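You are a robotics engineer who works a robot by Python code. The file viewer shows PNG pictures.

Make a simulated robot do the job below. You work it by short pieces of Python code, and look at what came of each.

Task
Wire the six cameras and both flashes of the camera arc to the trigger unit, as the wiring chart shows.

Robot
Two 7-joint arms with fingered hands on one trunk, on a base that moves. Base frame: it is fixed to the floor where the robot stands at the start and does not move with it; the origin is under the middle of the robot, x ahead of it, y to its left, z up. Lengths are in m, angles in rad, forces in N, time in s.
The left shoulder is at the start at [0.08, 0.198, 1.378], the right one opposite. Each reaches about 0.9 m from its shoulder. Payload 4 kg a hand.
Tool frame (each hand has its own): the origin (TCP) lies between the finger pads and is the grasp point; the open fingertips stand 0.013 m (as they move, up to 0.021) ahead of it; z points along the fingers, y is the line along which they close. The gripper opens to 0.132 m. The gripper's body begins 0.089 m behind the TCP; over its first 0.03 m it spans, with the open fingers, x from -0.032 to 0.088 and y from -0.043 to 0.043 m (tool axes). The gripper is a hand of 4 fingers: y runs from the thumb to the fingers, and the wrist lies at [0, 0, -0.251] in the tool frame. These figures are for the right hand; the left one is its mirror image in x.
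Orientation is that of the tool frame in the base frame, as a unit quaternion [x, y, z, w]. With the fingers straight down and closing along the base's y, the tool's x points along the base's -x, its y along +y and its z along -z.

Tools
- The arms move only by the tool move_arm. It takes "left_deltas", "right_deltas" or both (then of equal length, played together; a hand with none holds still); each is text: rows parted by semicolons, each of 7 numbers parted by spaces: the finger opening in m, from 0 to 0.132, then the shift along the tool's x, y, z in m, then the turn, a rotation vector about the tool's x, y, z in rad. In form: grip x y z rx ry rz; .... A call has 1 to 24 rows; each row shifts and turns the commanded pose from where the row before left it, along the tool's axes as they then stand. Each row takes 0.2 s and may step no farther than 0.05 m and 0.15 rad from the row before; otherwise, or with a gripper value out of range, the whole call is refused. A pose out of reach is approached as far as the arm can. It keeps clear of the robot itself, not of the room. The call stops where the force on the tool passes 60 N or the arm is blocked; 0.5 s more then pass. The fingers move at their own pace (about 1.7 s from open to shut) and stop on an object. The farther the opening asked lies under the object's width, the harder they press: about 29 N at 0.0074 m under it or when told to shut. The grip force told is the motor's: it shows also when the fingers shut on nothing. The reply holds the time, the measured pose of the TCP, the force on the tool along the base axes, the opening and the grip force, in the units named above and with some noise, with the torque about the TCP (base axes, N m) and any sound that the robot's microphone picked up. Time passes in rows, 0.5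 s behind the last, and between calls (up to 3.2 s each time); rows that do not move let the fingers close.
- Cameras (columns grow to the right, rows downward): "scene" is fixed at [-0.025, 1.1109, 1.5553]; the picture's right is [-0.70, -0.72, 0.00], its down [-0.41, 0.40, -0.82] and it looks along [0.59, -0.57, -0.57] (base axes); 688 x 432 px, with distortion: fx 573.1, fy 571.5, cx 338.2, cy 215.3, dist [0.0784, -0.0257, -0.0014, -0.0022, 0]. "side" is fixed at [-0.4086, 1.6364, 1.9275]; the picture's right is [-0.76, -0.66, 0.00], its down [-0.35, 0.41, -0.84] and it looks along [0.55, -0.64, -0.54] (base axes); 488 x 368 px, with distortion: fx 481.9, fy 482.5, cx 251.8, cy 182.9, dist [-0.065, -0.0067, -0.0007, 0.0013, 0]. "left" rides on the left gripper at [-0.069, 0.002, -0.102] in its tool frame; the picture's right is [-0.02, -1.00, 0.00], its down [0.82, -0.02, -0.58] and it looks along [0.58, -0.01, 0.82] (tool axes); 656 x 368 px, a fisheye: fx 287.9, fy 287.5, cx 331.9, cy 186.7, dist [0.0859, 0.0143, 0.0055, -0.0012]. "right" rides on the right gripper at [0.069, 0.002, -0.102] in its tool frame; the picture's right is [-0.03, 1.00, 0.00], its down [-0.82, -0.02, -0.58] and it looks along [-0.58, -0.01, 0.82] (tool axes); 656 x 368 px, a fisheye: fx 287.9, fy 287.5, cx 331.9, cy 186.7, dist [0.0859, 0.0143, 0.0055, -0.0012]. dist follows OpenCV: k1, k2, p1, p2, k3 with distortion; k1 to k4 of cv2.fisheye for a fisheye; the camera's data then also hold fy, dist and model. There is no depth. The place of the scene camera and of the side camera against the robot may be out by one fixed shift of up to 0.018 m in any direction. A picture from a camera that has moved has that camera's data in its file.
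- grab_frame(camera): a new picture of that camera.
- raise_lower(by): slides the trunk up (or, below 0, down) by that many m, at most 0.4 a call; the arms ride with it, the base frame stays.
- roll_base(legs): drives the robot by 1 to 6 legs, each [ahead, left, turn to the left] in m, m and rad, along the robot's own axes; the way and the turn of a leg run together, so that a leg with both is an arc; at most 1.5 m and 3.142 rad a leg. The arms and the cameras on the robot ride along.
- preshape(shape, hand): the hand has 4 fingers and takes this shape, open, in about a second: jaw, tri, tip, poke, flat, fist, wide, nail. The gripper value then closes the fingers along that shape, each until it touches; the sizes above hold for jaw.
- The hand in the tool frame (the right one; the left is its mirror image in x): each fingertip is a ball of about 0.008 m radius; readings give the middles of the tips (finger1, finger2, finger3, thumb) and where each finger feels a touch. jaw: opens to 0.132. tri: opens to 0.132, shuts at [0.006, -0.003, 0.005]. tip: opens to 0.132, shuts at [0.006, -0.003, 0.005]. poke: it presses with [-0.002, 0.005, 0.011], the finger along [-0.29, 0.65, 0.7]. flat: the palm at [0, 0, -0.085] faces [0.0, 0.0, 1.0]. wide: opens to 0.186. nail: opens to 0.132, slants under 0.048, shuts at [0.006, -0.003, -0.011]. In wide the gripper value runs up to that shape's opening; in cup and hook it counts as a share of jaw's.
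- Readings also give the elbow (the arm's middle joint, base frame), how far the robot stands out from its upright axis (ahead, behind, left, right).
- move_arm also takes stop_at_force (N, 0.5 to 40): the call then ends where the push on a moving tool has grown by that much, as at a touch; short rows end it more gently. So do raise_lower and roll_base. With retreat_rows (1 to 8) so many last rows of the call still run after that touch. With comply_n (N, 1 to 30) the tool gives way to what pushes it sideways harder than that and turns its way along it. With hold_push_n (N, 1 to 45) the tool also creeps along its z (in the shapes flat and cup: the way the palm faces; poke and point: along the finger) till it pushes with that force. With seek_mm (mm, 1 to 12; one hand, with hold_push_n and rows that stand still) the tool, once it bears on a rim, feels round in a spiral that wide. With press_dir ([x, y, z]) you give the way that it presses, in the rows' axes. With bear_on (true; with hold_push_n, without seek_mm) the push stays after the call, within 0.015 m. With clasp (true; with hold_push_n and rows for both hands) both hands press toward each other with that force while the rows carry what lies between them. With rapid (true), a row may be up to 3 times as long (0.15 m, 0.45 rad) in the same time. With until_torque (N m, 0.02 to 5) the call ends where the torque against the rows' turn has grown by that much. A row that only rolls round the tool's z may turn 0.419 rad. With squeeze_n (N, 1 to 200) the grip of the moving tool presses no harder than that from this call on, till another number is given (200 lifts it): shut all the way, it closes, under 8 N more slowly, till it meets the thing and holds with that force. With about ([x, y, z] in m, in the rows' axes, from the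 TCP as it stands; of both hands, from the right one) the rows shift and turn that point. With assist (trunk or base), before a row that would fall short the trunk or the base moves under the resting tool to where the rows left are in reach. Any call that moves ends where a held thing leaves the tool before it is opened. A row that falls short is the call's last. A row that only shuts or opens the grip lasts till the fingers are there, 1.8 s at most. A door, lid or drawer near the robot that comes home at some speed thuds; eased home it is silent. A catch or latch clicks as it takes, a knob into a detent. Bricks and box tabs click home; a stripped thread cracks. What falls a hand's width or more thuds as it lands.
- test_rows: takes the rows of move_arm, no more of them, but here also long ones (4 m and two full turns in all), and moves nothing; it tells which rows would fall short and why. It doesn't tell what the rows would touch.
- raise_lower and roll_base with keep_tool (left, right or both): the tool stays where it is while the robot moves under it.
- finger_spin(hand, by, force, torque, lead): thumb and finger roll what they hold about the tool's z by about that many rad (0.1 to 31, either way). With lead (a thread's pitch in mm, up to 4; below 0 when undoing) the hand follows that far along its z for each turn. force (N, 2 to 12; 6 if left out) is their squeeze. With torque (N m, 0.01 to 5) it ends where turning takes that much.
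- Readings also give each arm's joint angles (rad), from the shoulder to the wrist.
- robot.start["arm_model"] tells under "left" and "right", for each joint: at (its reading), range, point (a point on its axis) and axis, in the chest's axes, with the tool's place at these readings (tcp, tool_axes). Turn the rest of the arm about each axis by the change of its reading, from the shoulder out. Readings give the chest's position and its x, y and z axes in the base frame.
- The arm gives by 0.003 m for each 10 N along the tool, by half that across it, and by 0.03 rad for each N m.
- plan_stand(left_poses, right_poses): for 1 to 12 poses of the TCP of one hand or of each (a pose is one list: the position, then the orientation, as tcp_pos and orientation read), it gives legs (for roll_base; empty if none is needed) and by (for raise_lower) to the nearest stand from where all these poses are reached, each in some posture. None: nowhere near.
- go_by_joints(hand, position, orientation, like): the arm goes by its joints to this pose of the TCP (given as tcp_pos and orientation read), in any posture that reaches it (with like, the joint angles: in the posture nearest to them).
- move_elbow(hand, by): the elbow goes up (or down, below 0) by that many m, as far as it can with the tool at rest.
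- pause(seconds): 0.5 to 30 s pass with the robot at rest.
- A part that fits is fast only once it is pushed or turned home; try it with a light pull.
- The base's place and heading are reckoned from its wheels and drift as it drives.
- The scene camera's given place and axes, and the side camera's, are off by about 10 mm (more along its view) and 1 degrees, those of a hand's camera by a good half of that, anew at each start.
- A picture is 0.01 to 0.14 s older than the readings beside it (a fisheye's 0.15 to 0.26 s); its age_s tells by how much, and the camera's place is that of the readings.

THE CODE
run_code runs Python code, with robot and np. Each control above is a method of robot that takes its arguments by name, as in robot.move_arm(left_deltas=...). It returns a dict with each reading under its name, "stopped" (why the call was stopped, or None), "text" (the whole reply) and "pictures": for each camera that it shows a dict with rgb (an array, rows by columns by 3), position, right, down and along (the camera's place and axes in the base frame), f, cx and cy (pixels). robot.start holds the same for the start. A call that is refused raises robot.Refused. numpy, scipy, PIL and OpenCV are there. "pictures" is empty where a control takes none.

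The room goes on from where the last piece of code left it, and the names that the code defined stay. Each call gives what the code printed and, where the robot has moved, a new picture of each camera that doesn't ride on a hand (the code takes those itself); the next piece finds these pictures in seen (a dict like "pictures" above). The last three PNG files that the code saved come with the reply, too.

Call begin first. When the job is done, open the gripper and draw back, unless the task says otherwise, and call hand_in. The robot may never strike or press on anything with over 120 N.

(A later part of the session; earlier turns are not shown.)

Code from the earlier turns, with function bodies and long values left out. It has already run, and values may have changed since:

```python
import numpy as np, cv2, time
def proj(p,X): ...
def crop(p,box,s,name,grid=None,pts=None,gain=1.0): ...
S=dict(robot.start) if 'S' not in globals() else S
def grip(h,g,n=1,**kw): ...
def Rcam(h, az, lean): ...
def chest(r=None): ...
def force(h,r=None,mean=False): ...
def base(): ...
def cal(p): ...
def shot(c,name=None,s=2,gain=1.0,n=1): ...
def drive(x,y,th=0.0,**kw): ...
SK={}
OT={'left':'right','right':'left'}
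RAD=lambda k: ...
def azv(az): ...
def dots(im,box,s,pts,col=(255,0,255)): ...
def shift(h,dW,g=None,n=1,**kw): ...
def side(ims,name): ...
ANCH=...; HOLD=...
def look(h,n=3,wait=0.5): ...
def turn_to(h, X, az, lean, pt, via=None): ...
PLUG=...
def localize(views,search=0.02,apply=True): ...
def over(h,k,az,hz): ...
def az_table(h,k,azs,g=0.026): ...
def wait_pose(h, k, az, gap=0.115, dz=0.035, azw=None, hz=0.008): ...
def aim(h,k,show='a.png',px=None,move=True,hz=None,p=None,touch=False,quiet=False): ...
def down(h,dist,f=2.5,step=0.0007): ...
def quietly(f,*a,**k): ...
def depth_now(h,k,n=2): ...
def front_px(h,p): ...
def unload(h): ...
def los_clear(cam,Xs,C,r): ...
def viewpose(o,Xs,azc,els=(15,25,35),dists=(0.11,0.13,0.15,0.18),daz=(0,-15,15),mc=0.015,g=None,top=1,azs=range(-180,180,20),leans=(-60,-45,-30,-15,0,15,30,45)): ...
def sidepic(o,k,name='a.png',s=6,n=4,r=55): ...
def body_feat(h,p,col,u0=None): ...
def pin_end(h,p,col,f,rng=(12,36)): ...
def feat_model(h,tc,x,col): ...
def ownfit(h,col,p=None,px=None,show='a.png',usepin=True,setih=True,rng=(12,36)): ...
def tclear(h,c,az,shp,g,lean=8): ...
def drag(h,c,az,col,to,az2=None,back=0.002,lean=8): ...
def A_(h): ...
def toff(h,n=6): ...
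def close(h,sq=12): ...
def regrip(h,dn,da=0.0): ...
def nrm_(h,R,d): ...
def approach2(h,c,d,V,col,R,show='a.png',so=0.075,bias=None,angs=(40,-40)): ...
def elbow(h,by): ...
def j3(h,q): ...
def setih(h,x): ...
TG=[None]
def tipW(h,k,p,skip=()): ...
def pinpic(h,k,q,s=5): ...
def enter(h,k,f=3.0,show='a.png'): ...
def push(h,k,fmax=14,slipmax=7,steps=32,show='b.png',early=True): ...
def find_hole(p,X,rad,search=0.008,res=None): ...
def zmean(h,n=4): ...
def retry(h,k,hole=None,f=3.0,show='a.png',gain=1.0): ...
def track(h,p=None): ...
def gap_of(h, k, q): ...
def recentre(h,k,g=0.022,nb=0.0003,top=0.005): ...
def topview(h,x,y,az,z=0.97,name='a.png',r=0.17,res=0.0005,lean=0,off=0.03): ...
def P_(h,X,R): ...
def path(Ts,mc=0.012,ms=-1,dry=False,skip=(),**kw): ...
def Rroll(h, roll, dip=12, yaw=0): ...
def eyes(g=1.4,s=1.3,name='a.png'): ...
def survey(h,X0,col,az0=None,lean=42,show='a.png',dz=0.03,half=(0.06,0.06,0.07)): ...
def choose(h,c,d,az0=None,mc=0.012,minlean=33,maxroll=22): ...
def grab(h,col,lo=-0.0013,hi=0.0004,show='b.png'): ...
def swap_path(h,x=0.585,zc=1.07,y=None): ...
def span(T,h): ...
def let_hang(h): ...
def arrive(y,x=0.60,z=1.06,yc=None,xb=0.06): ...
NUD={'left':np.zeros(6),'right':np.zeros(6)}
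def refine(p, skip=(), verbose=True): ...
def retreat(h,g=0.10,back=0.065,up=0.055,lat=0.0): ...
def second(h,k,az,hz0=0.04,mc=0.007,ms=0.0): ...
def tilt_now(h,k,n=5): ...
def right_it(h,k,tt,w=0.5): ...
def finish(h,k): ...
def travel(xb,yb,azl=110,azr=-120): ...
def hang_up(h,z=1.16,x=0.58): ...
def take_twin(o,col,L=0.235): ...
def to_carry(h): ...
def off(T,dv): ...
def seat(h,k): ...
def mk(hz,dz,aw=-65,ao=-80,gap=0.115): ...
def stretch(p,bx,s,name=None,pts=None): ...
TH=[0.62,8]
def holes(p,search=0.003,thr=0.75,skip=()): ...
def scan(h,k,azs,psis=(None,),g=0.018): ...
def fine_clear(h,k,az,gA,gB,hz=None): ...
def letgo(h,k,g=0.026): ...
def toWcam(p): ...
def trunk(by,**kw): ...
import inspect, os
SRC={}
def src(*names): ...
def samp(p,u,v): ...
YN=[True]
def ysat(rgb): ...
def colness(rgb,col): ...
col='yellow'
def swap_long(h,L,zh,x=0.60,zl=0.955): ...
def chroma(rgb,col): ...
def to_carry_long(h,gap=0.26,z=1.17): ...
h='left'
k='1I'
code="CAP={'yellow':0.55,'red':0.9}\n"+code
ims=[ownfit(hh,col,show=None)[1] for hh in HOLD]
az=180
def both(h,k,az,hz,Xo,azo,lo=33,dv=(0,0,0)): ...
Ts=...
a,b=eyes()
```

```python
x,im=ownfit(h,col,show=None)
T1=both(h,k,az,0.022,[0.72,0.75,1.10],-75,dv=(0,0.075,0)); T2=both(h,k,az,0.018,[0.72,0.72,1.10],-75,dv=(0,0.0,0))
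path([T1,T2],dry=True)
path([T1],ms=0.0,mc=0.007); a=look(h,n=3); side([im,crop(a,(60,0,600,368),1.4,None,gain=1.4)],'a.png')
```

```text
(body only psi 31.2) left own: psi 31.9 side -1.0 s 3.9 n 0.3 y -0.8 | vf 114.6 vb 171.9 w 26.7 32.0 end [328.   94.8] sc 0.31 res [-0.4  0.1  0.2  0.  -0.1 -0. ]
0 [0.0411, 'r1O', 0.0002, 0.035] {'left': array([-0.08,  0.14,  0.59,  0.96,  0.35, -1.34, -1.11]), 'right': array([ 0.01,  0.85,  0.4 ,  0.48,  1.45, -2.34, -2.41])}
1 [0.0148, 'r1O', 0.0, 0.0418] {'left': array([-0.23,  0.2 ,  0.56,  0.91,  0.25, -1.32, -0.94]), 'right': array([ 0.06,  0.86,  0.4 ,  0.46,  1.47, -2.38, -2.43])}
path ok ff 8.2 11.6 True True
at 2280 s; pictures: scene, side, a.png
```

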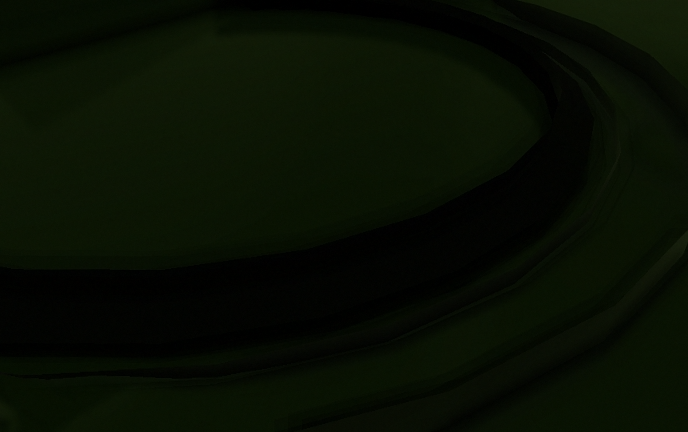

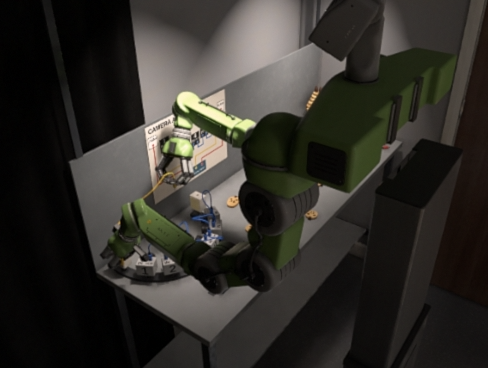

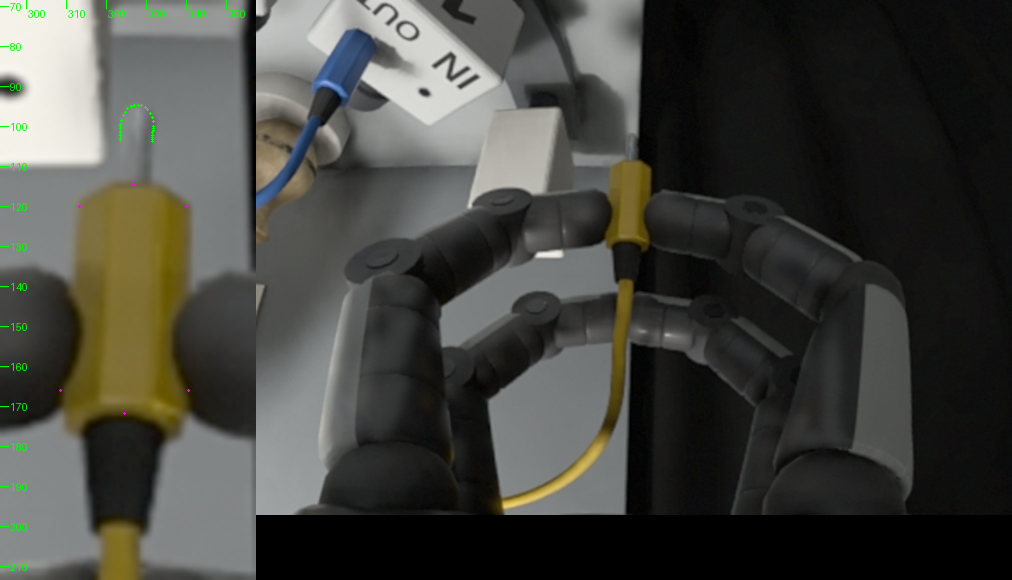

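```python
path([T2],ms=0.0,mc=0.007,stop_at_force=3); TG[0]=k
p=look(h,n=4); x,im=ownfit(h,col,p=p,show=None); q,H=refine(p)
side([im,crop(p,(60,0,600,368),1.4,None,gain=1.4,pts=proj(q,SK[k][None]))],'a.png'); print(force(h),tipW(h,k,p)[0])
```

```text
path ok ff 9.0 12.1 True True
(body only psi 30.3) left own: psi 31.3 side -1.6 s 4.0 n 0.3 y -0.6 | vf 114.6 vb 171.3 w 26.7 31.6 end [328.5  95.1] sc 0.51 res [-0.6  0.2  0.2 -0.  -0.  -0. ]
left sees ['1I'] err [0.01] nudge [-0.  -0.9  0.  -0.7 -0.  -0.7]
[ 0.4155  0.1654 -0.3   ] [-0.0017 -0.0003  0.0178]
at 2284 s; pictures: scene, side, a.png
```

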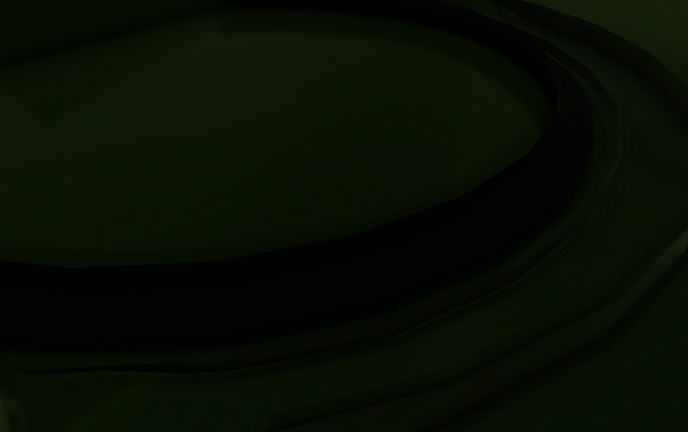

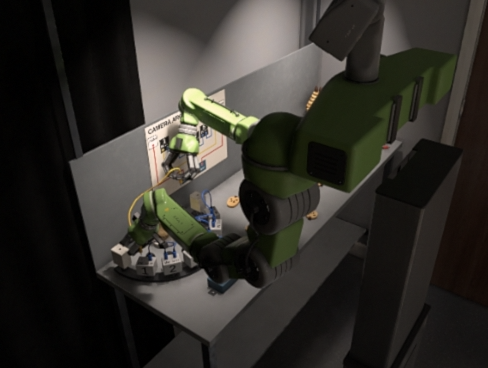

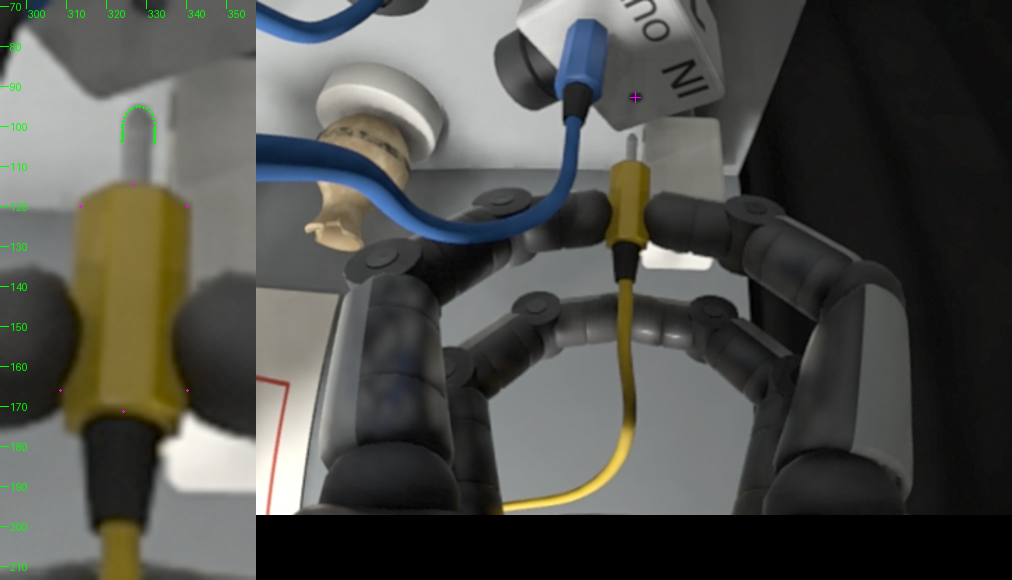

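```python
path([{h:over(h,k,az,0.012)}],ms=0.0,mc=0.006,ds=0.006,stop_at_force=3)
e=enter(h,k)
```

```text
path ok ff 8.4 11.6 True True
tip [-0.9  -1.11 11.3 ] True 2
tip [-0.18 -0.49  4.26] True 2
tip [-0.2  -0.47  4.24] True 2
tip [ 0.48 -0.08  4.26] True 2
tip [0.22 0.34 3.7 ] True 2
down: stopped in row 14 (l F [-0.3  0.   0.5] ff 11.8 True
now tip [-0.51 -0.22 -2.9 ] pinch [-0.4 -0.9 27.2]
at 2296 s; pictures: scene, side, a.png
```

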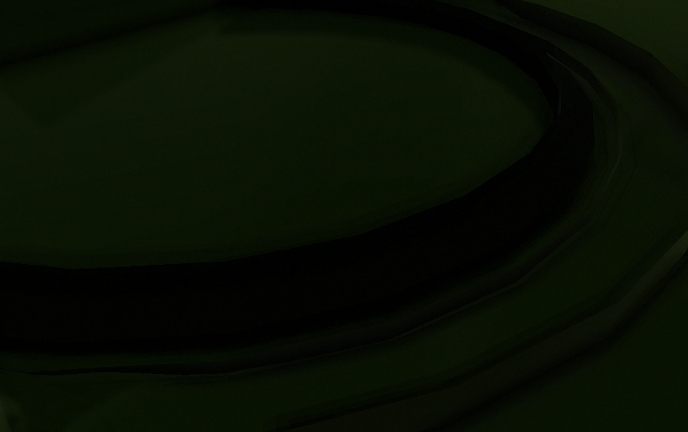

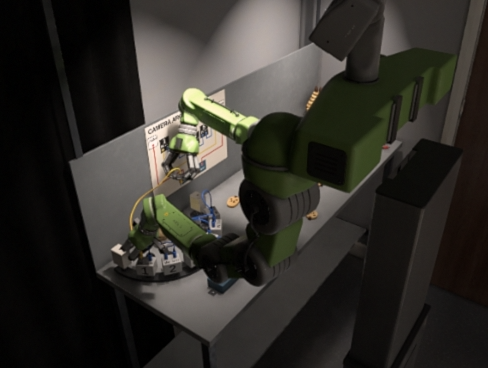

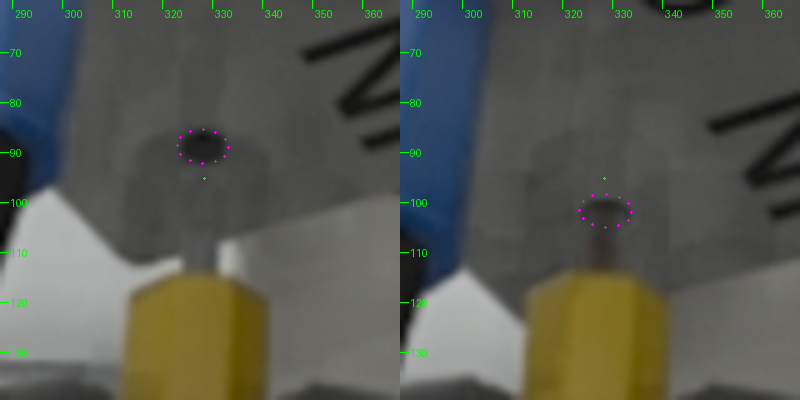

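```python
ok=seat(h,k); print(ok)
```

```text
touch [0.3 0.9 0.9]
['heard: snap']
push 1.6/0.2/-3.0 3.5/-0.5/-5.0 3.1/-0.3/-6.4 3.3/-0.2/-6.8 4.1/-0.1/-7.1 5.6/0.7/-8.3 6.0/1.4/-8.3 6.7/1.5/-8.5 8.1/1.9/-7.9 8.2/2.0/-8.2 9.2/2.3/-9.1 10.0/2.4/-9.3 10.9/3.1/-8.9 11.4/3.0/-9.2 8.2/3.8/-12.3* 9.2/4.0/-13.8 10.1/4.3/-13.8 11.4/4.4/-14.0 13.0/4.4/-14.1 | force snap True F [-0.8  1.  13. ] ff 12.3 [[-0.0186, 0.0045, -0.0091], None, None, [-0.0201, -0.0074, -0.0085]]
True
at 2316 s; pictures: scene, side, b.png
```

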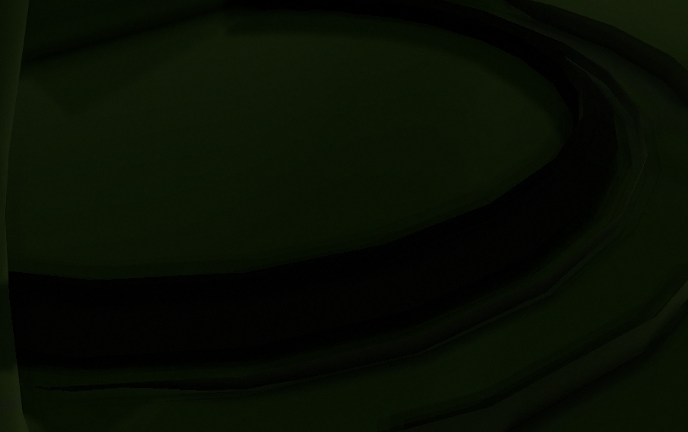

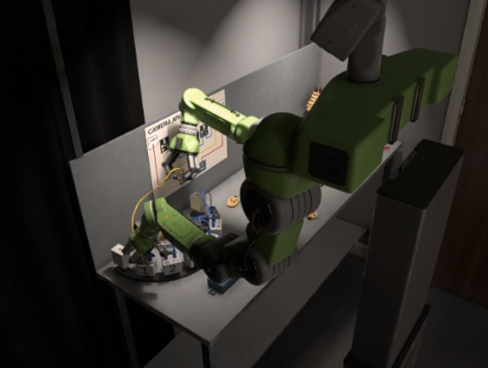

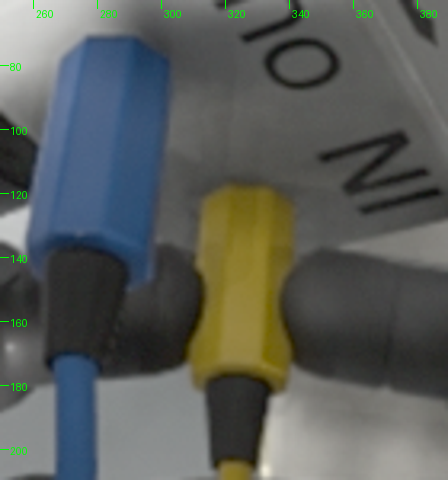

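```python
print(letgo(h,k,0.026)); grip(h,0.045); a,b=eyes()
```

```text
None
at 2326 s; pictures: scene, side, a.png
```

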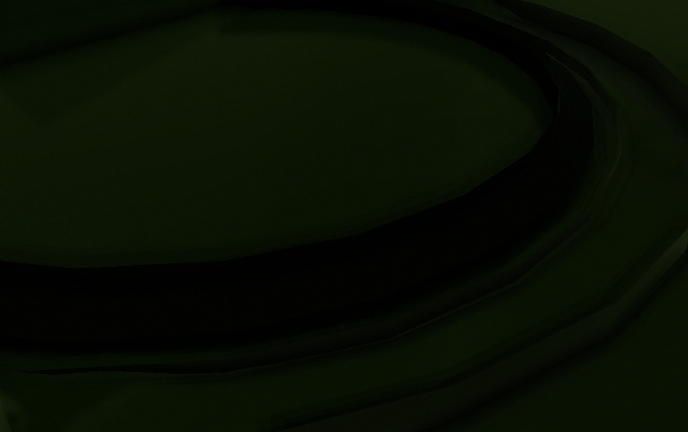

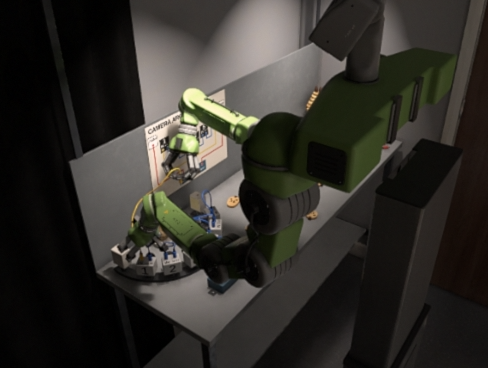

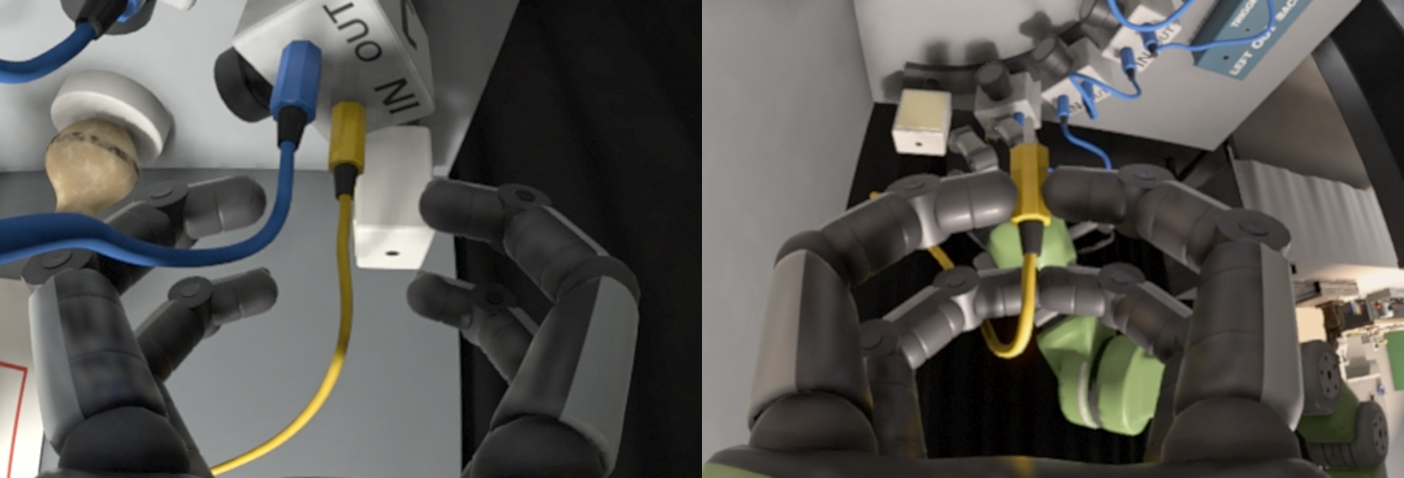

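```python
retreat(h,g=0.045,back=0.02,up=0.045); a=look(h,n=2)
retreat(h,g=0.045,back=0.04,up=0.04); b=look(h,n=2); side([crop(q,(60,0,600,368),1.3,None,gain=1.4) for q in (a,b)],'a.png')
```

```text
retreat None [-0.3 -0.5  0.3] other ff 12.1
retreat None [ 0.4 -0.9 -0.5] other ff 12.0
at 2335 s; pictures: scene, side, a.png
```

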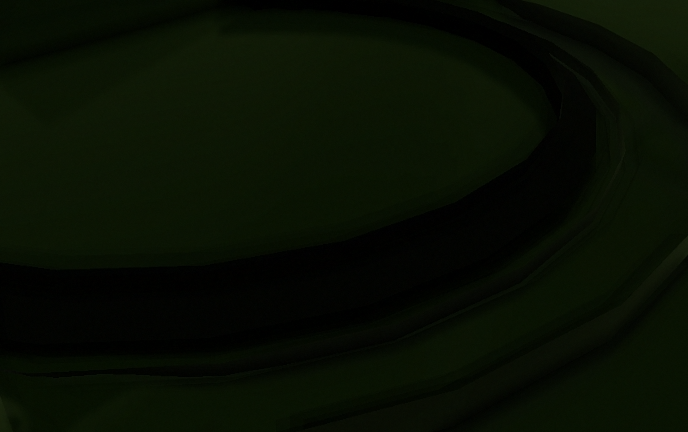

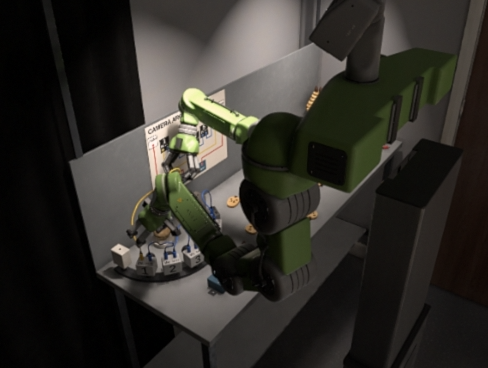

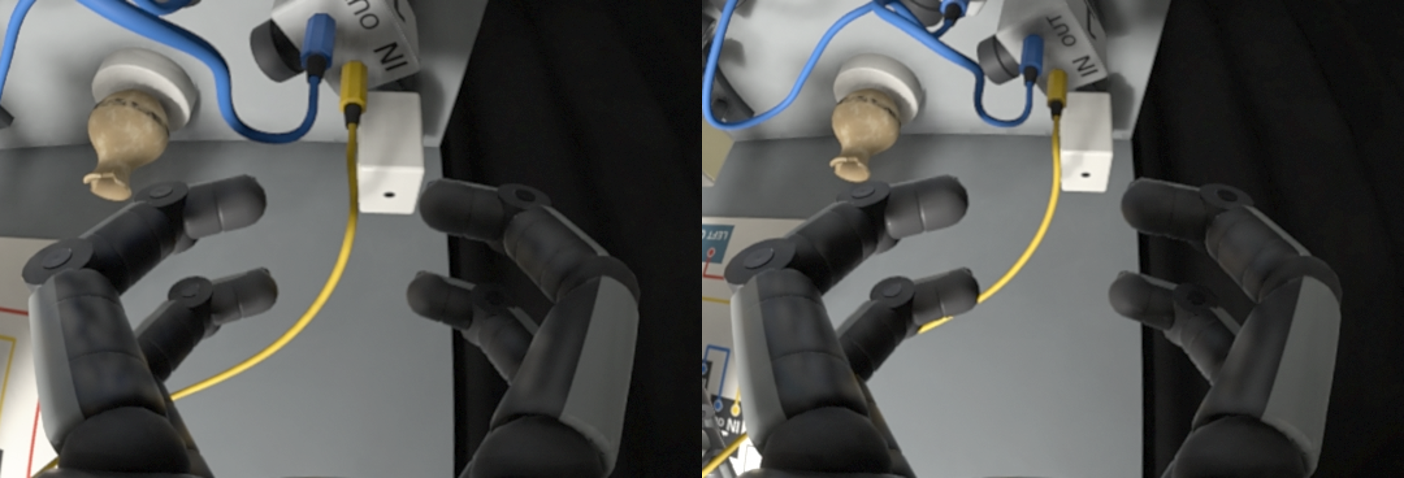

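```python
path([{'left':P_('left',[0.60,1.00,1.10],Rcam('left',150,25))},{'left':P_('left',[0.52,0.97,1.05],Rcam('left',110,25))}],ms=0.0)
h='right'; o='left'; k='TO'; TG[0]=None
path([{h:P_(h,[0.62,0.74,1.10],Rcam(h,-100,32))},{h:P_(h,[0.53,0.76,1.04],Rcam(h,-125,32))}],ms=0.0)
a,b=eyes(); x,im=ownfit(h,col,p=b,show=None)
az_table(h,k,(-100,-110,-120,-135,-150,-165,-180))
```

```text
path ok ff 0.2 11.9 False True
path ok ff 0.1 12.2 False True
(body only psi 33.1) right own: psi 34.6 side -1.1 s 4.4 n -0.9 y -1.3 | vf 110.2 vb 167.0 w 25.8 26.3 end [311.3  89.4] sc 0.43 res [-1.   0.2  0.3 -0.1  0.2 -0. ]
az -100 clear 0.0328 p3O | top 0.0070 trig | sight 0.107 | ik 0.0000 q5-7 [ 1.13 -1.74 -2.44]
az -110 clear 0.0361 p3O | top 0.0070 trig | sight 0.107 | ik 0.0001 q5-7 [ 1.05 -1.61 -2.33]
az -120 clear 0.0406 p4I | top 0.0070 trig | sight 0.107 | ik 0.0000 q5-7 [ 0.95 -1.47 -2.19]
az -135 clear 0.0413 table | top 0.0070 trig | sight 0.107 | ik 0.0002 q5-7 [ 0.76 -1.28 -1.94]
az -150 clear 0.0413 table | top 0.0070 trig | sight 0.107 | ik 0.0000 q5-7 [ 0.51 -1.14 -1.58]
az -165 clear 0.0413 table | top 0.0070 trig | sight 0.107 | ik 0.0002 q5-7 [ 0.23 -1.1  -1.12]
az -180 clear 0.0413 table | top 0.0070 trig | sight 0.107 | ik 0.0001 q5-7 [ 0.02 -1.19 -0.65]
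at 2344 s; pictures: scene, side, a.png
```

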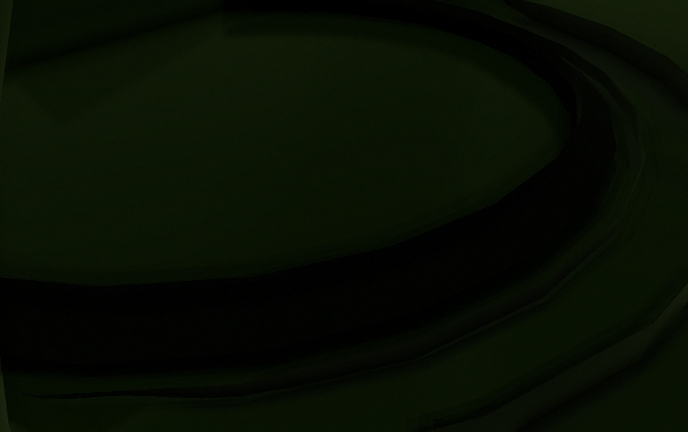

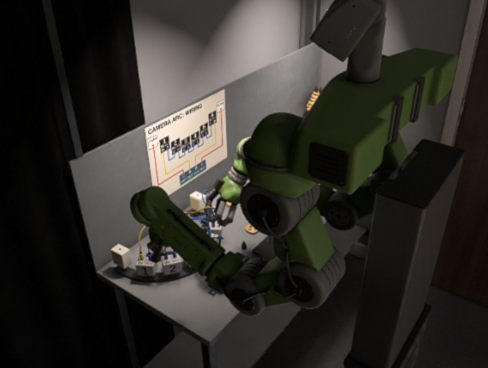

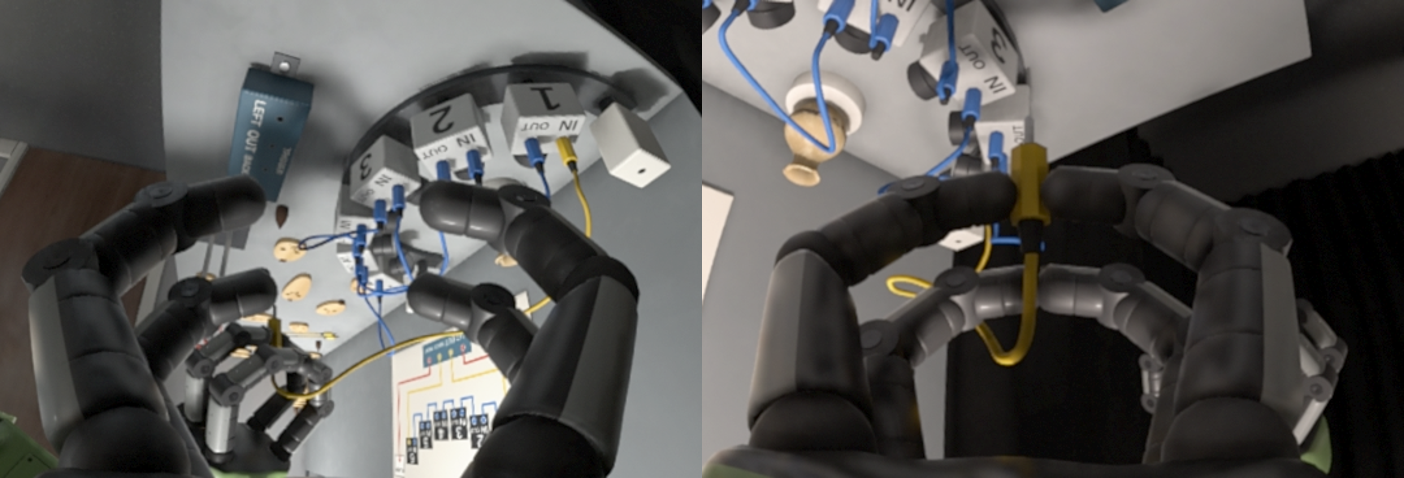

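```python
az=-165; TG[0]=k
def ov(h,k,az,hz,back=0.0,lat=0.0):
    p,R=over(h,k,az,hz); return {h:(p+azv(az)*back+azv(az+90)*lat,R)}
Ts=[ov(h,k,az,0.12,0.03),ov(h,k,az,0.05,0.03)]
path(Ts,dry=True); path(Ts,ms=0.0,mc=0.008)
a,b=eyes(); q,H=refine(b); x,im=ownfit(h,col,p=b,show=None)
```

```text
0 [0.079, 'other', 0.0, 0.0583] {'right': array([-0.4 , -0.82,  0.95,  1.75,  0.38, -1.53, -0.98])}
1 [0.0712, 'trig', 0.0, 0.0634] {'right': array([-0.4 , -0.76,  0.81,  1.65,  0.29, -1.29, -1.06])}
path ok ff 0.1 11.9 False True
right sees ['TL', 'TR'] err [0.24 0.29] nudge [-2.5 -1.9  1.   0.4  0.3 -5.6]
(body only psi 37.0) right own: psi 36.2 side -1.3 s 3.9 n -0.7 y -1.1 | vf 109.7 vb 168.6 w 27.6 29.7 end [311.1  88.9] sc 0.53 res [ 0.4 -0.1 -0.2  0.2 -0.3  0.2]
at 2349 s; pictures: scene, side, a.png
```

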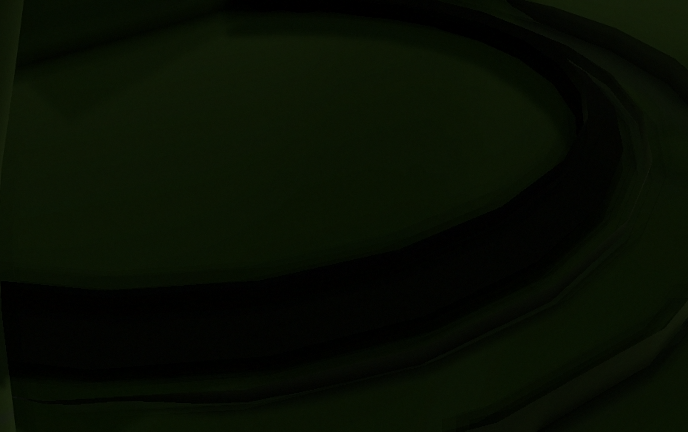

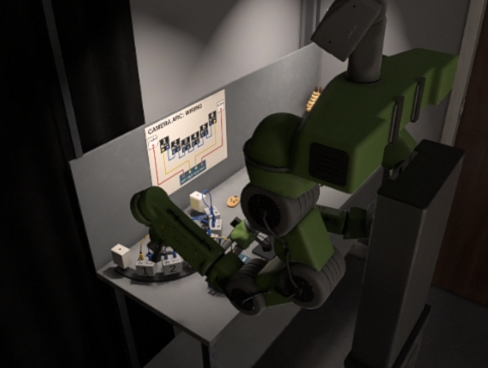

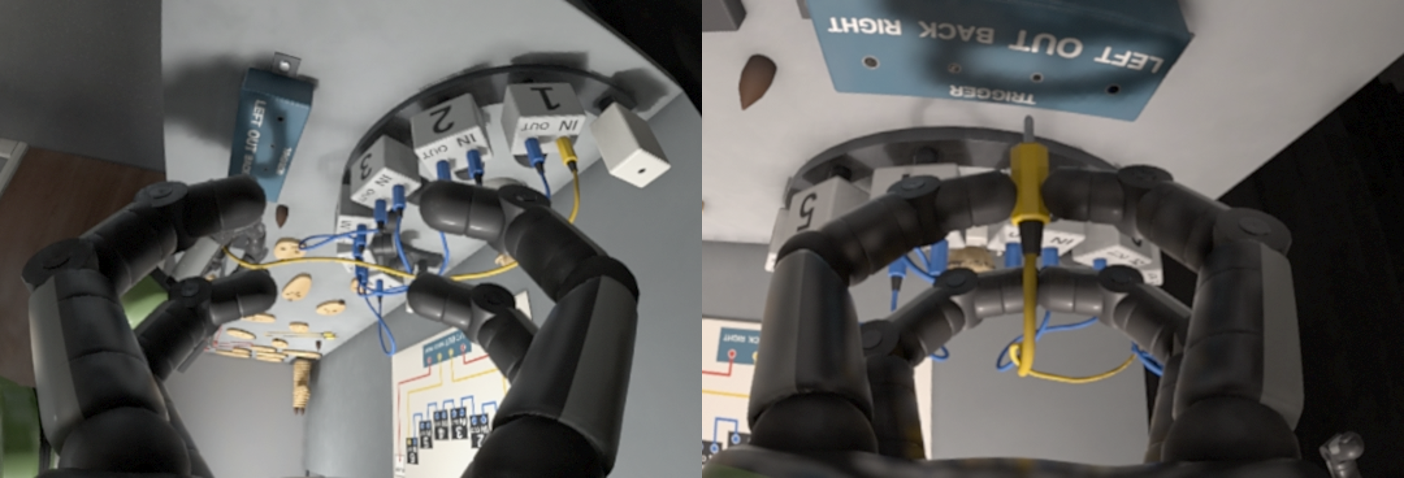

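```python
path([ov(h,k,az,0.022,0.012),ov(h,k,az,0.012)],ms=0.0,mc=0.006,ds=0.008,stop_at_force=3)
p=look(h,n=5); x,im=ownfit(h,col,p=p,show=None); q,H=refine(p); print(find_hole(q,SK[k],RAD(k),0.003))
t=np.linspace(0,2*np.pi,10,endpoint=False); bx=(220,40,420,150)
im2=crop(p,bx,5,None,grid=10,gain=1.5)
for kk in ('TL','TO','TB'): dots(im2,bx,5,proj(q,SK[kk]+RAD(kk)*np.c_[np.cos(t),np.sin(t),0*t]))
side([im,im2],'a.png')
```

```text
path ok ff 0.0 11.9 False True
(body only psi 36.5) right own: psi 36.0 side -1.4 s 3.9 n -0.7 y -1.2 | vf 109.9 vb 168.6 w 27.3 30.1 end [311.   89.1] sc 0.56 res [ 0.2 -0.1 -0.1 -0.4  0.7 -0.2]
(array([313.5319,  70.1393]), 0.45562246441841125, 8.15234375, array([0.5103, 0.7784, 0.8547]))
at 2352 s; pictures: scene, side, a.png
```

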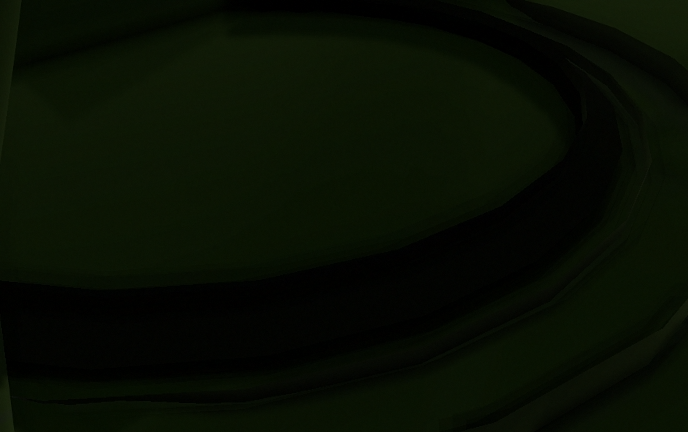

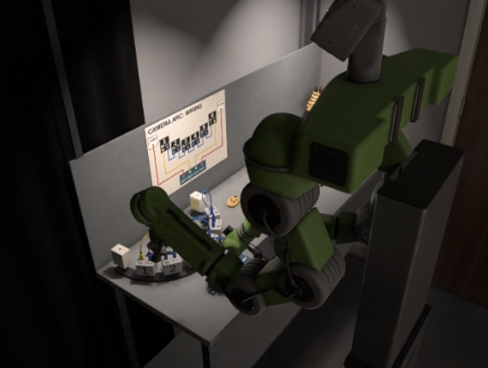

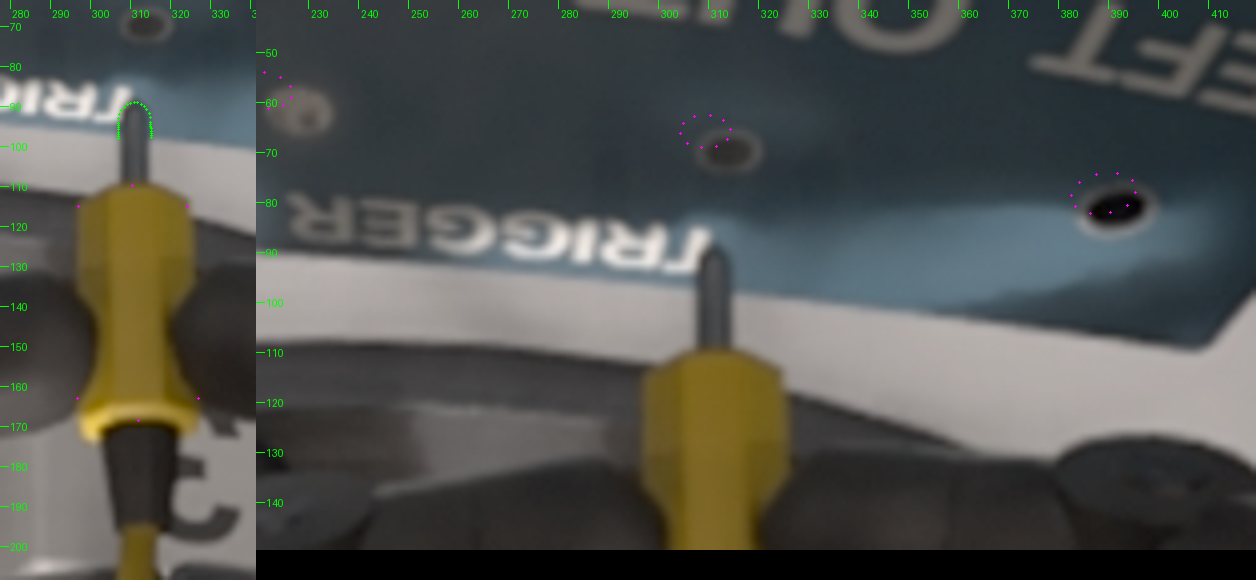

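```python
code=SRC['find_hole'][1]
code=code.replace("T=ndi.gaussian_filter((np.linalg.norm(G,axis=-1)>rad*0.97).astype(np.float32),0.85*U,mode='nearest')",
"rr=np.linalg.norm(G,axis=-1); ring=X[2]<0.87\n    T=ndi.gaussian_filter((np.where(rr<rad*0.97,0,np.where(rr<rad+0.0008,1,0.25)) if ring else rr>rad*0.97).astype(np.float32),0.85*U,mode='nearest'); T=(T-T.min())/np.ptp(T)")
code=code.replace("ax=np.linalg.norm(J,axis=1)*rad;","ax=np.linalg.norm(J,axis=1)*(rad+(0.0008 if X[2]<0.87 else 0));")
code=code.replace(".astype(np.float32).mean(2); im=cv2.resize",".astype(np.float32)@(np.array([1.,0,0],np.float32) if ring else np.ones(3,np.float32)/3); im=cv2.resize")
code=code.replace("con=np.median(w[T>0.9])","con=np.median(w[T>0.8])")
open('lib43.py','w').write(code); exec(code)
for kk in ('TL','TO','TB','TR'): print(kk,find_hole(q,SK[kk],RAD(kk),0.006))
q,H=refine(p); q,H=refine(p); print(tipW(h,k,p)[0])
im2=crop(p,bx,5,None,grid=10,gain=1.5)
for kk in ('TL','TO','TB'): dots(im2,bx,5,proj(q,SK[kk]+RAD(kk)*np.c_[np.cos(t),np.sin(t),0*t]))
im2.save('a.png')
```

```text
TL (array([391.6365,  81.5442]), 0.5805656313896179, 47.6656494140625, array([0.5098, 0.8164, 0.8549]))
TO (array([313.9846,  69.7525]), 0.7829155325889587, 16.520540237426758, array([0.51  , 0.7785, 0.8547]))
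TB (array([228.0885,  62.144 ]), 0.3037455976009369, -7.3587493896484375, array([0.5104, 0.7407, 0.8548]))
TR (array([142.9308,  58.0373]), 0.9668843150138855, 68.16712951660156, array([0.5101, 0.7028, 0.8547]))
right sees ['TO', 'TR'] err [0.03 0.15] nudge [-2.5 -2.3  0.3 -0.3  0.5 -2.6]
right sees ['TO', 'TR'] err [0.03 0.14] nudge [-2.5 -2.3  0.3 -0.1  0.5 -2.3]
[-0.0013 -0.0016  0.0125]
at 2352 s; pictures: a.png
```

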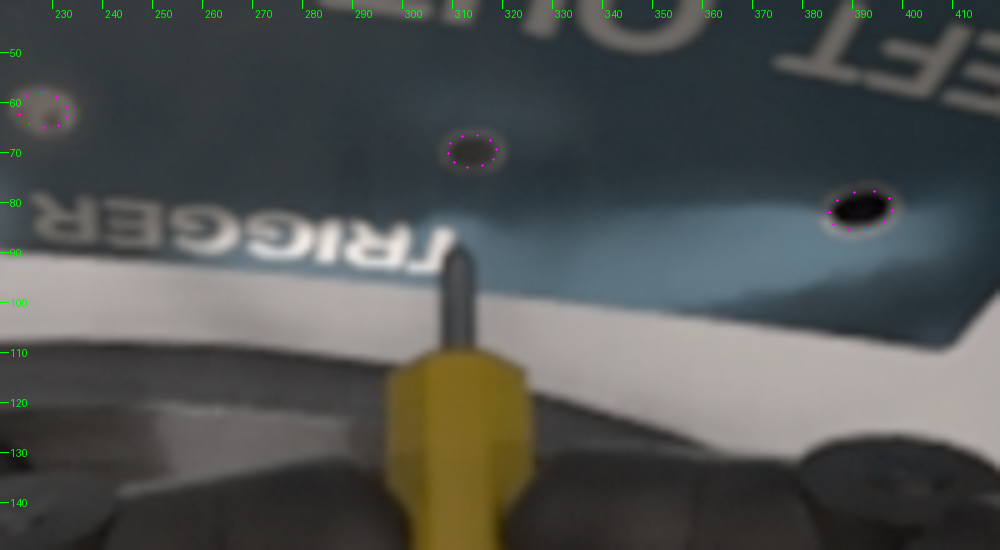

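```python
TH[0]=0.55; e=enter(h,k)
```

```text
tip [-1.26 -1.73 12.45] True 2
tip [-0.34 -0.52  4.34] True 2
tip [0.12 0.43 3.74] True 2
tip [0.12 0.41 3.77] True 2
down: stopped in row 6 (ri F [0.  0.1 0.7] ff 11.8 True
now tip [ 0.65 -0.87  0.99] pinch [-0.7  0.1 30.9]
at 2359 s; pictures: scene, side, a.png
```

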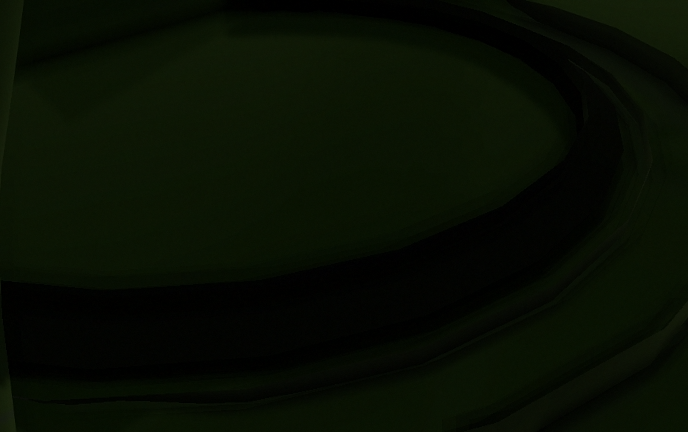

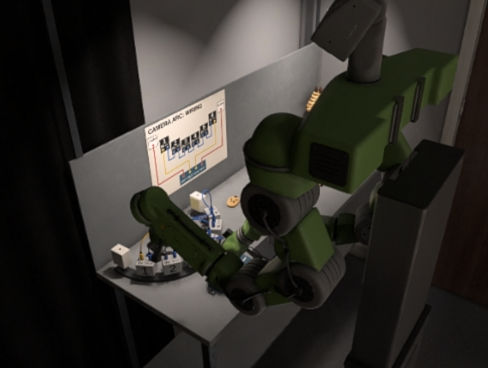

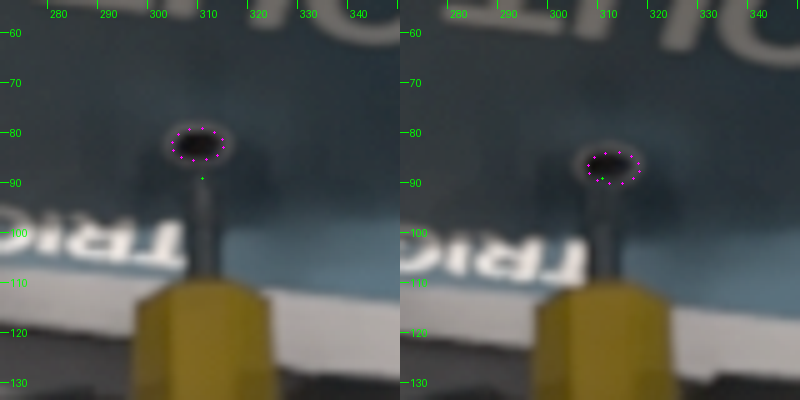

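```python
dz=retry(h,k)
```

```text
hole px [312.2  86.9] move [-1.73  0.17  0.  ]
down: stopped in row 11 (r F [-1.  -0.1 -0.5] ff 12.0 True
moved [-2.48  0.27 -4.45] now tip [-0.74 -0.47 -3.12] pinch [-2.1  0.5 26.8]
at 2368 s; pictures: scene, side, a.png
```

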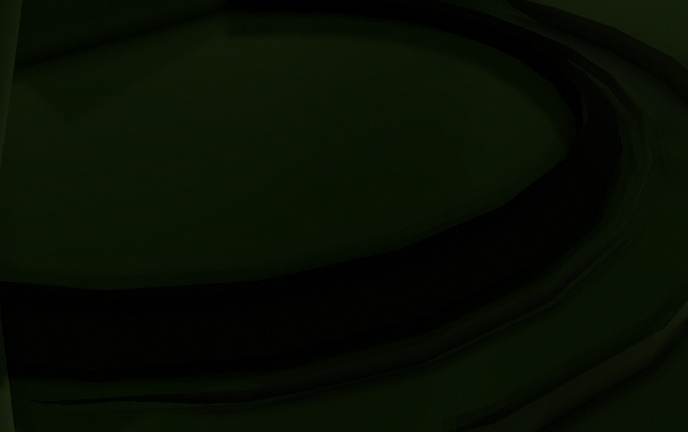

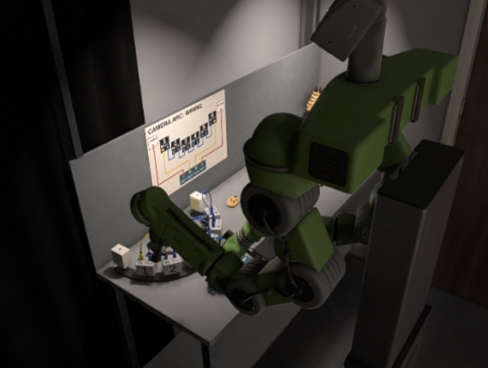

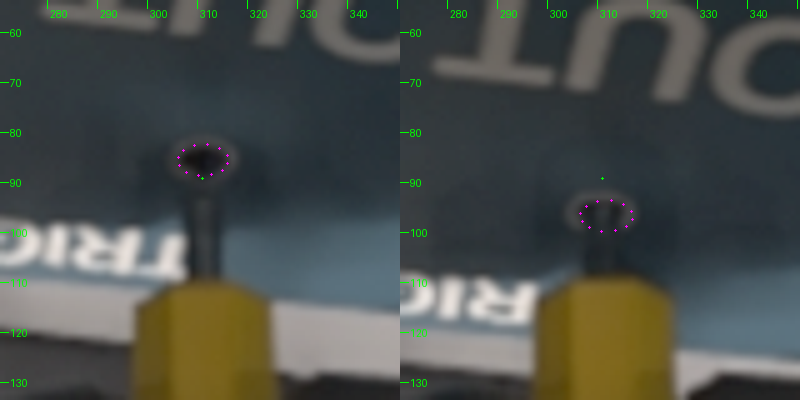

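```python
ok=seat(h,k); print(ok)
```

```text
touch [-0.5  0.8  1.9]
['heard: snap']
push 1.5/0.1/-3.0 3.4/0.7/-3.2 4.9/0.8/-3.1 4.1/0.7/-3.2 4.1/0.8/-5.3 4.5/0.8/-5.2 6.5/1.1/-5.5 8.2/0.6/-7.1 8.4/0.6/-7.2 9.5/0.9/-6.8 9.7/1.2/-7.7 10.6/3.6/-8.1 11.9/4.1/-8.5 8.1/4.2/-9.6* 8.2/4.3/-11.5 9.0/4.3/-11.5 10.7/4.3/-11.6 12.7/4.6/-11.7 | force snap True F [-1.9 -1.3 12.7] ff 12.6 [[0.0185, 0.0051, -0.0074], None, None, [0.0182, -0.0069, -0.0087]]
True
at 2386 s; pictures: scene, side, b.png
```

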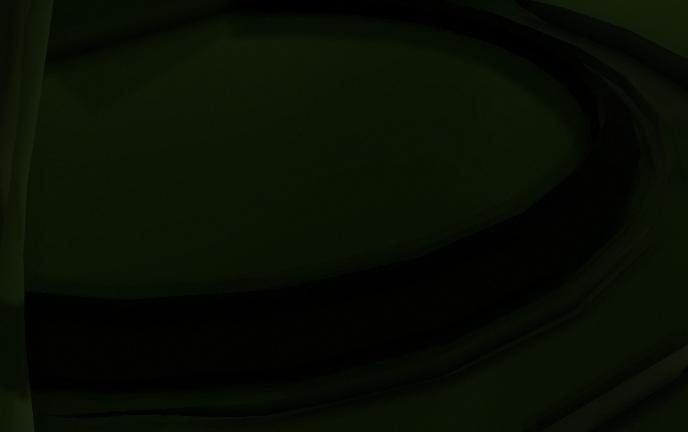

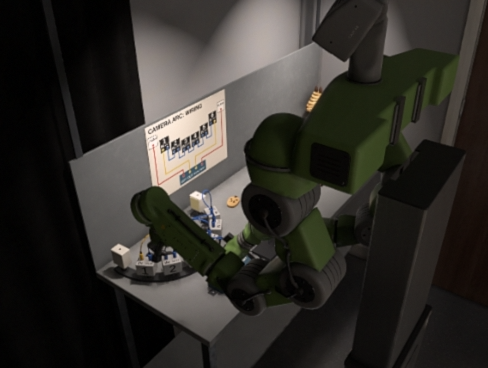

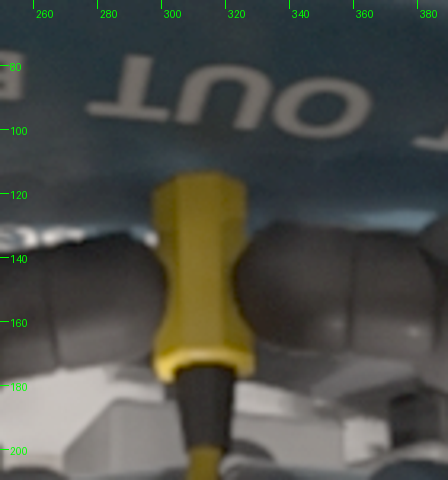

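```python
TH[0]=0.62; print(letgo(h,k,0.026)); grip(h,0.045); a,b=eyes(); print(ANCH)
```

```text
None
[None]
at 2396 s; pictures: scene, side, a.png
```

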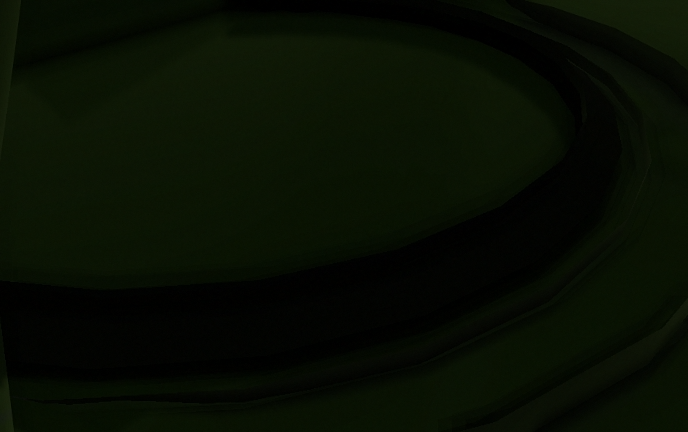

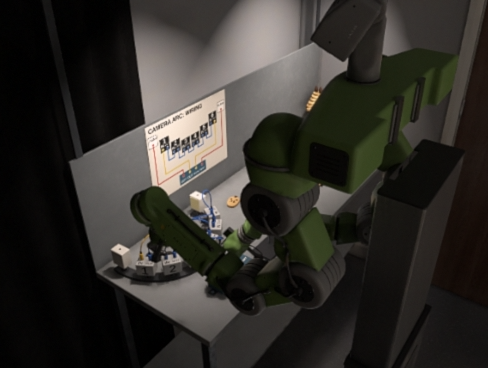

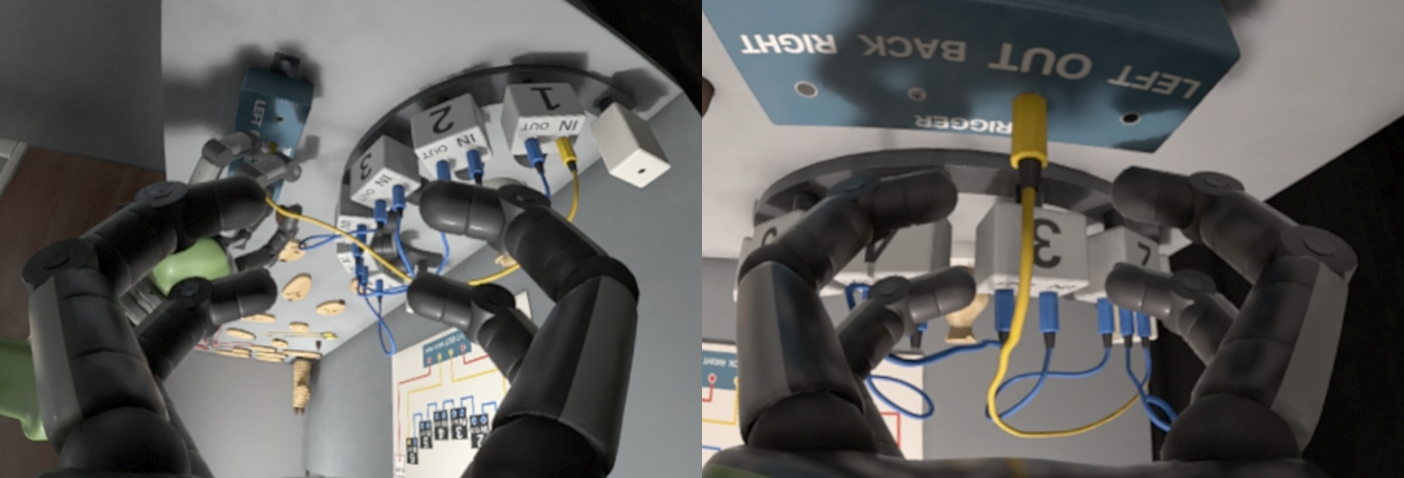

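```python
retreat(h,g=0.045,back=0.04,up=0.05); shift(h,[0,0,0.08],n=10,stop_at_force=2.5)
path([{'right':P_('right',[0.54,0.70,1.12],Rcam('right',-150,20))}])
travel(0.06,0.25); 
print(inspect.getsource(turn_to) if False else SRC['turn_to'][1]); print(chest()[0])
a,b=eyes()
```

```text
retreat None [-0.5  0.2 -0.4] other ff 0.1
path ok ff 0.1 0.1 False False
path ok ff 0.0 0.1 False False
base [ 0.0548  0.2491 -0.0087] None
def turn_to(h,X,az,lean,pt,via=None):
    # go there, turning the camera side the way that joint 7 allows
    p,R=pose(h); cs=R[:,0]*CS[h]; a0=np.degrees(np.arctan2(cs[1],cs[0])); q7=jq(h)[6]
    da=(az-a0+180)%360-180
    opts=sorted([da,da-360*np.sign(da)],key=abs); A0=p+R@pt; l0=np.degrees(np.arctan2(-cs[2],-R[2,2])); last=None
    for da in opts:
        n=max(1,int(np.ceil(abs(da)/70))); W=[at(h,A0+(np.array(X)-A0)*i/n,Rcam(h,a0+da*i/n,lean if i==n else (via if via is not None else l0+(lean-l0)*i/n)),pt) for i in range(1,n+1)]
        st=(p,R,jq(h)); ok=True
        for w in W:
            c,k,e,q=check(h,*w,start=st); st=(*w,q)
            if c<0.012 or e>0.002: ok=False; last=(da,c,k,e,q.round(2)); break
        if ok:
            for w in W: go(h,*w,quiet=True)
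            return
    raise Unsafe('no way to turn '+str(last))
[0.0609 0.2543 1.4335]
at 2413 s; pictures: scene, side, a.png
```

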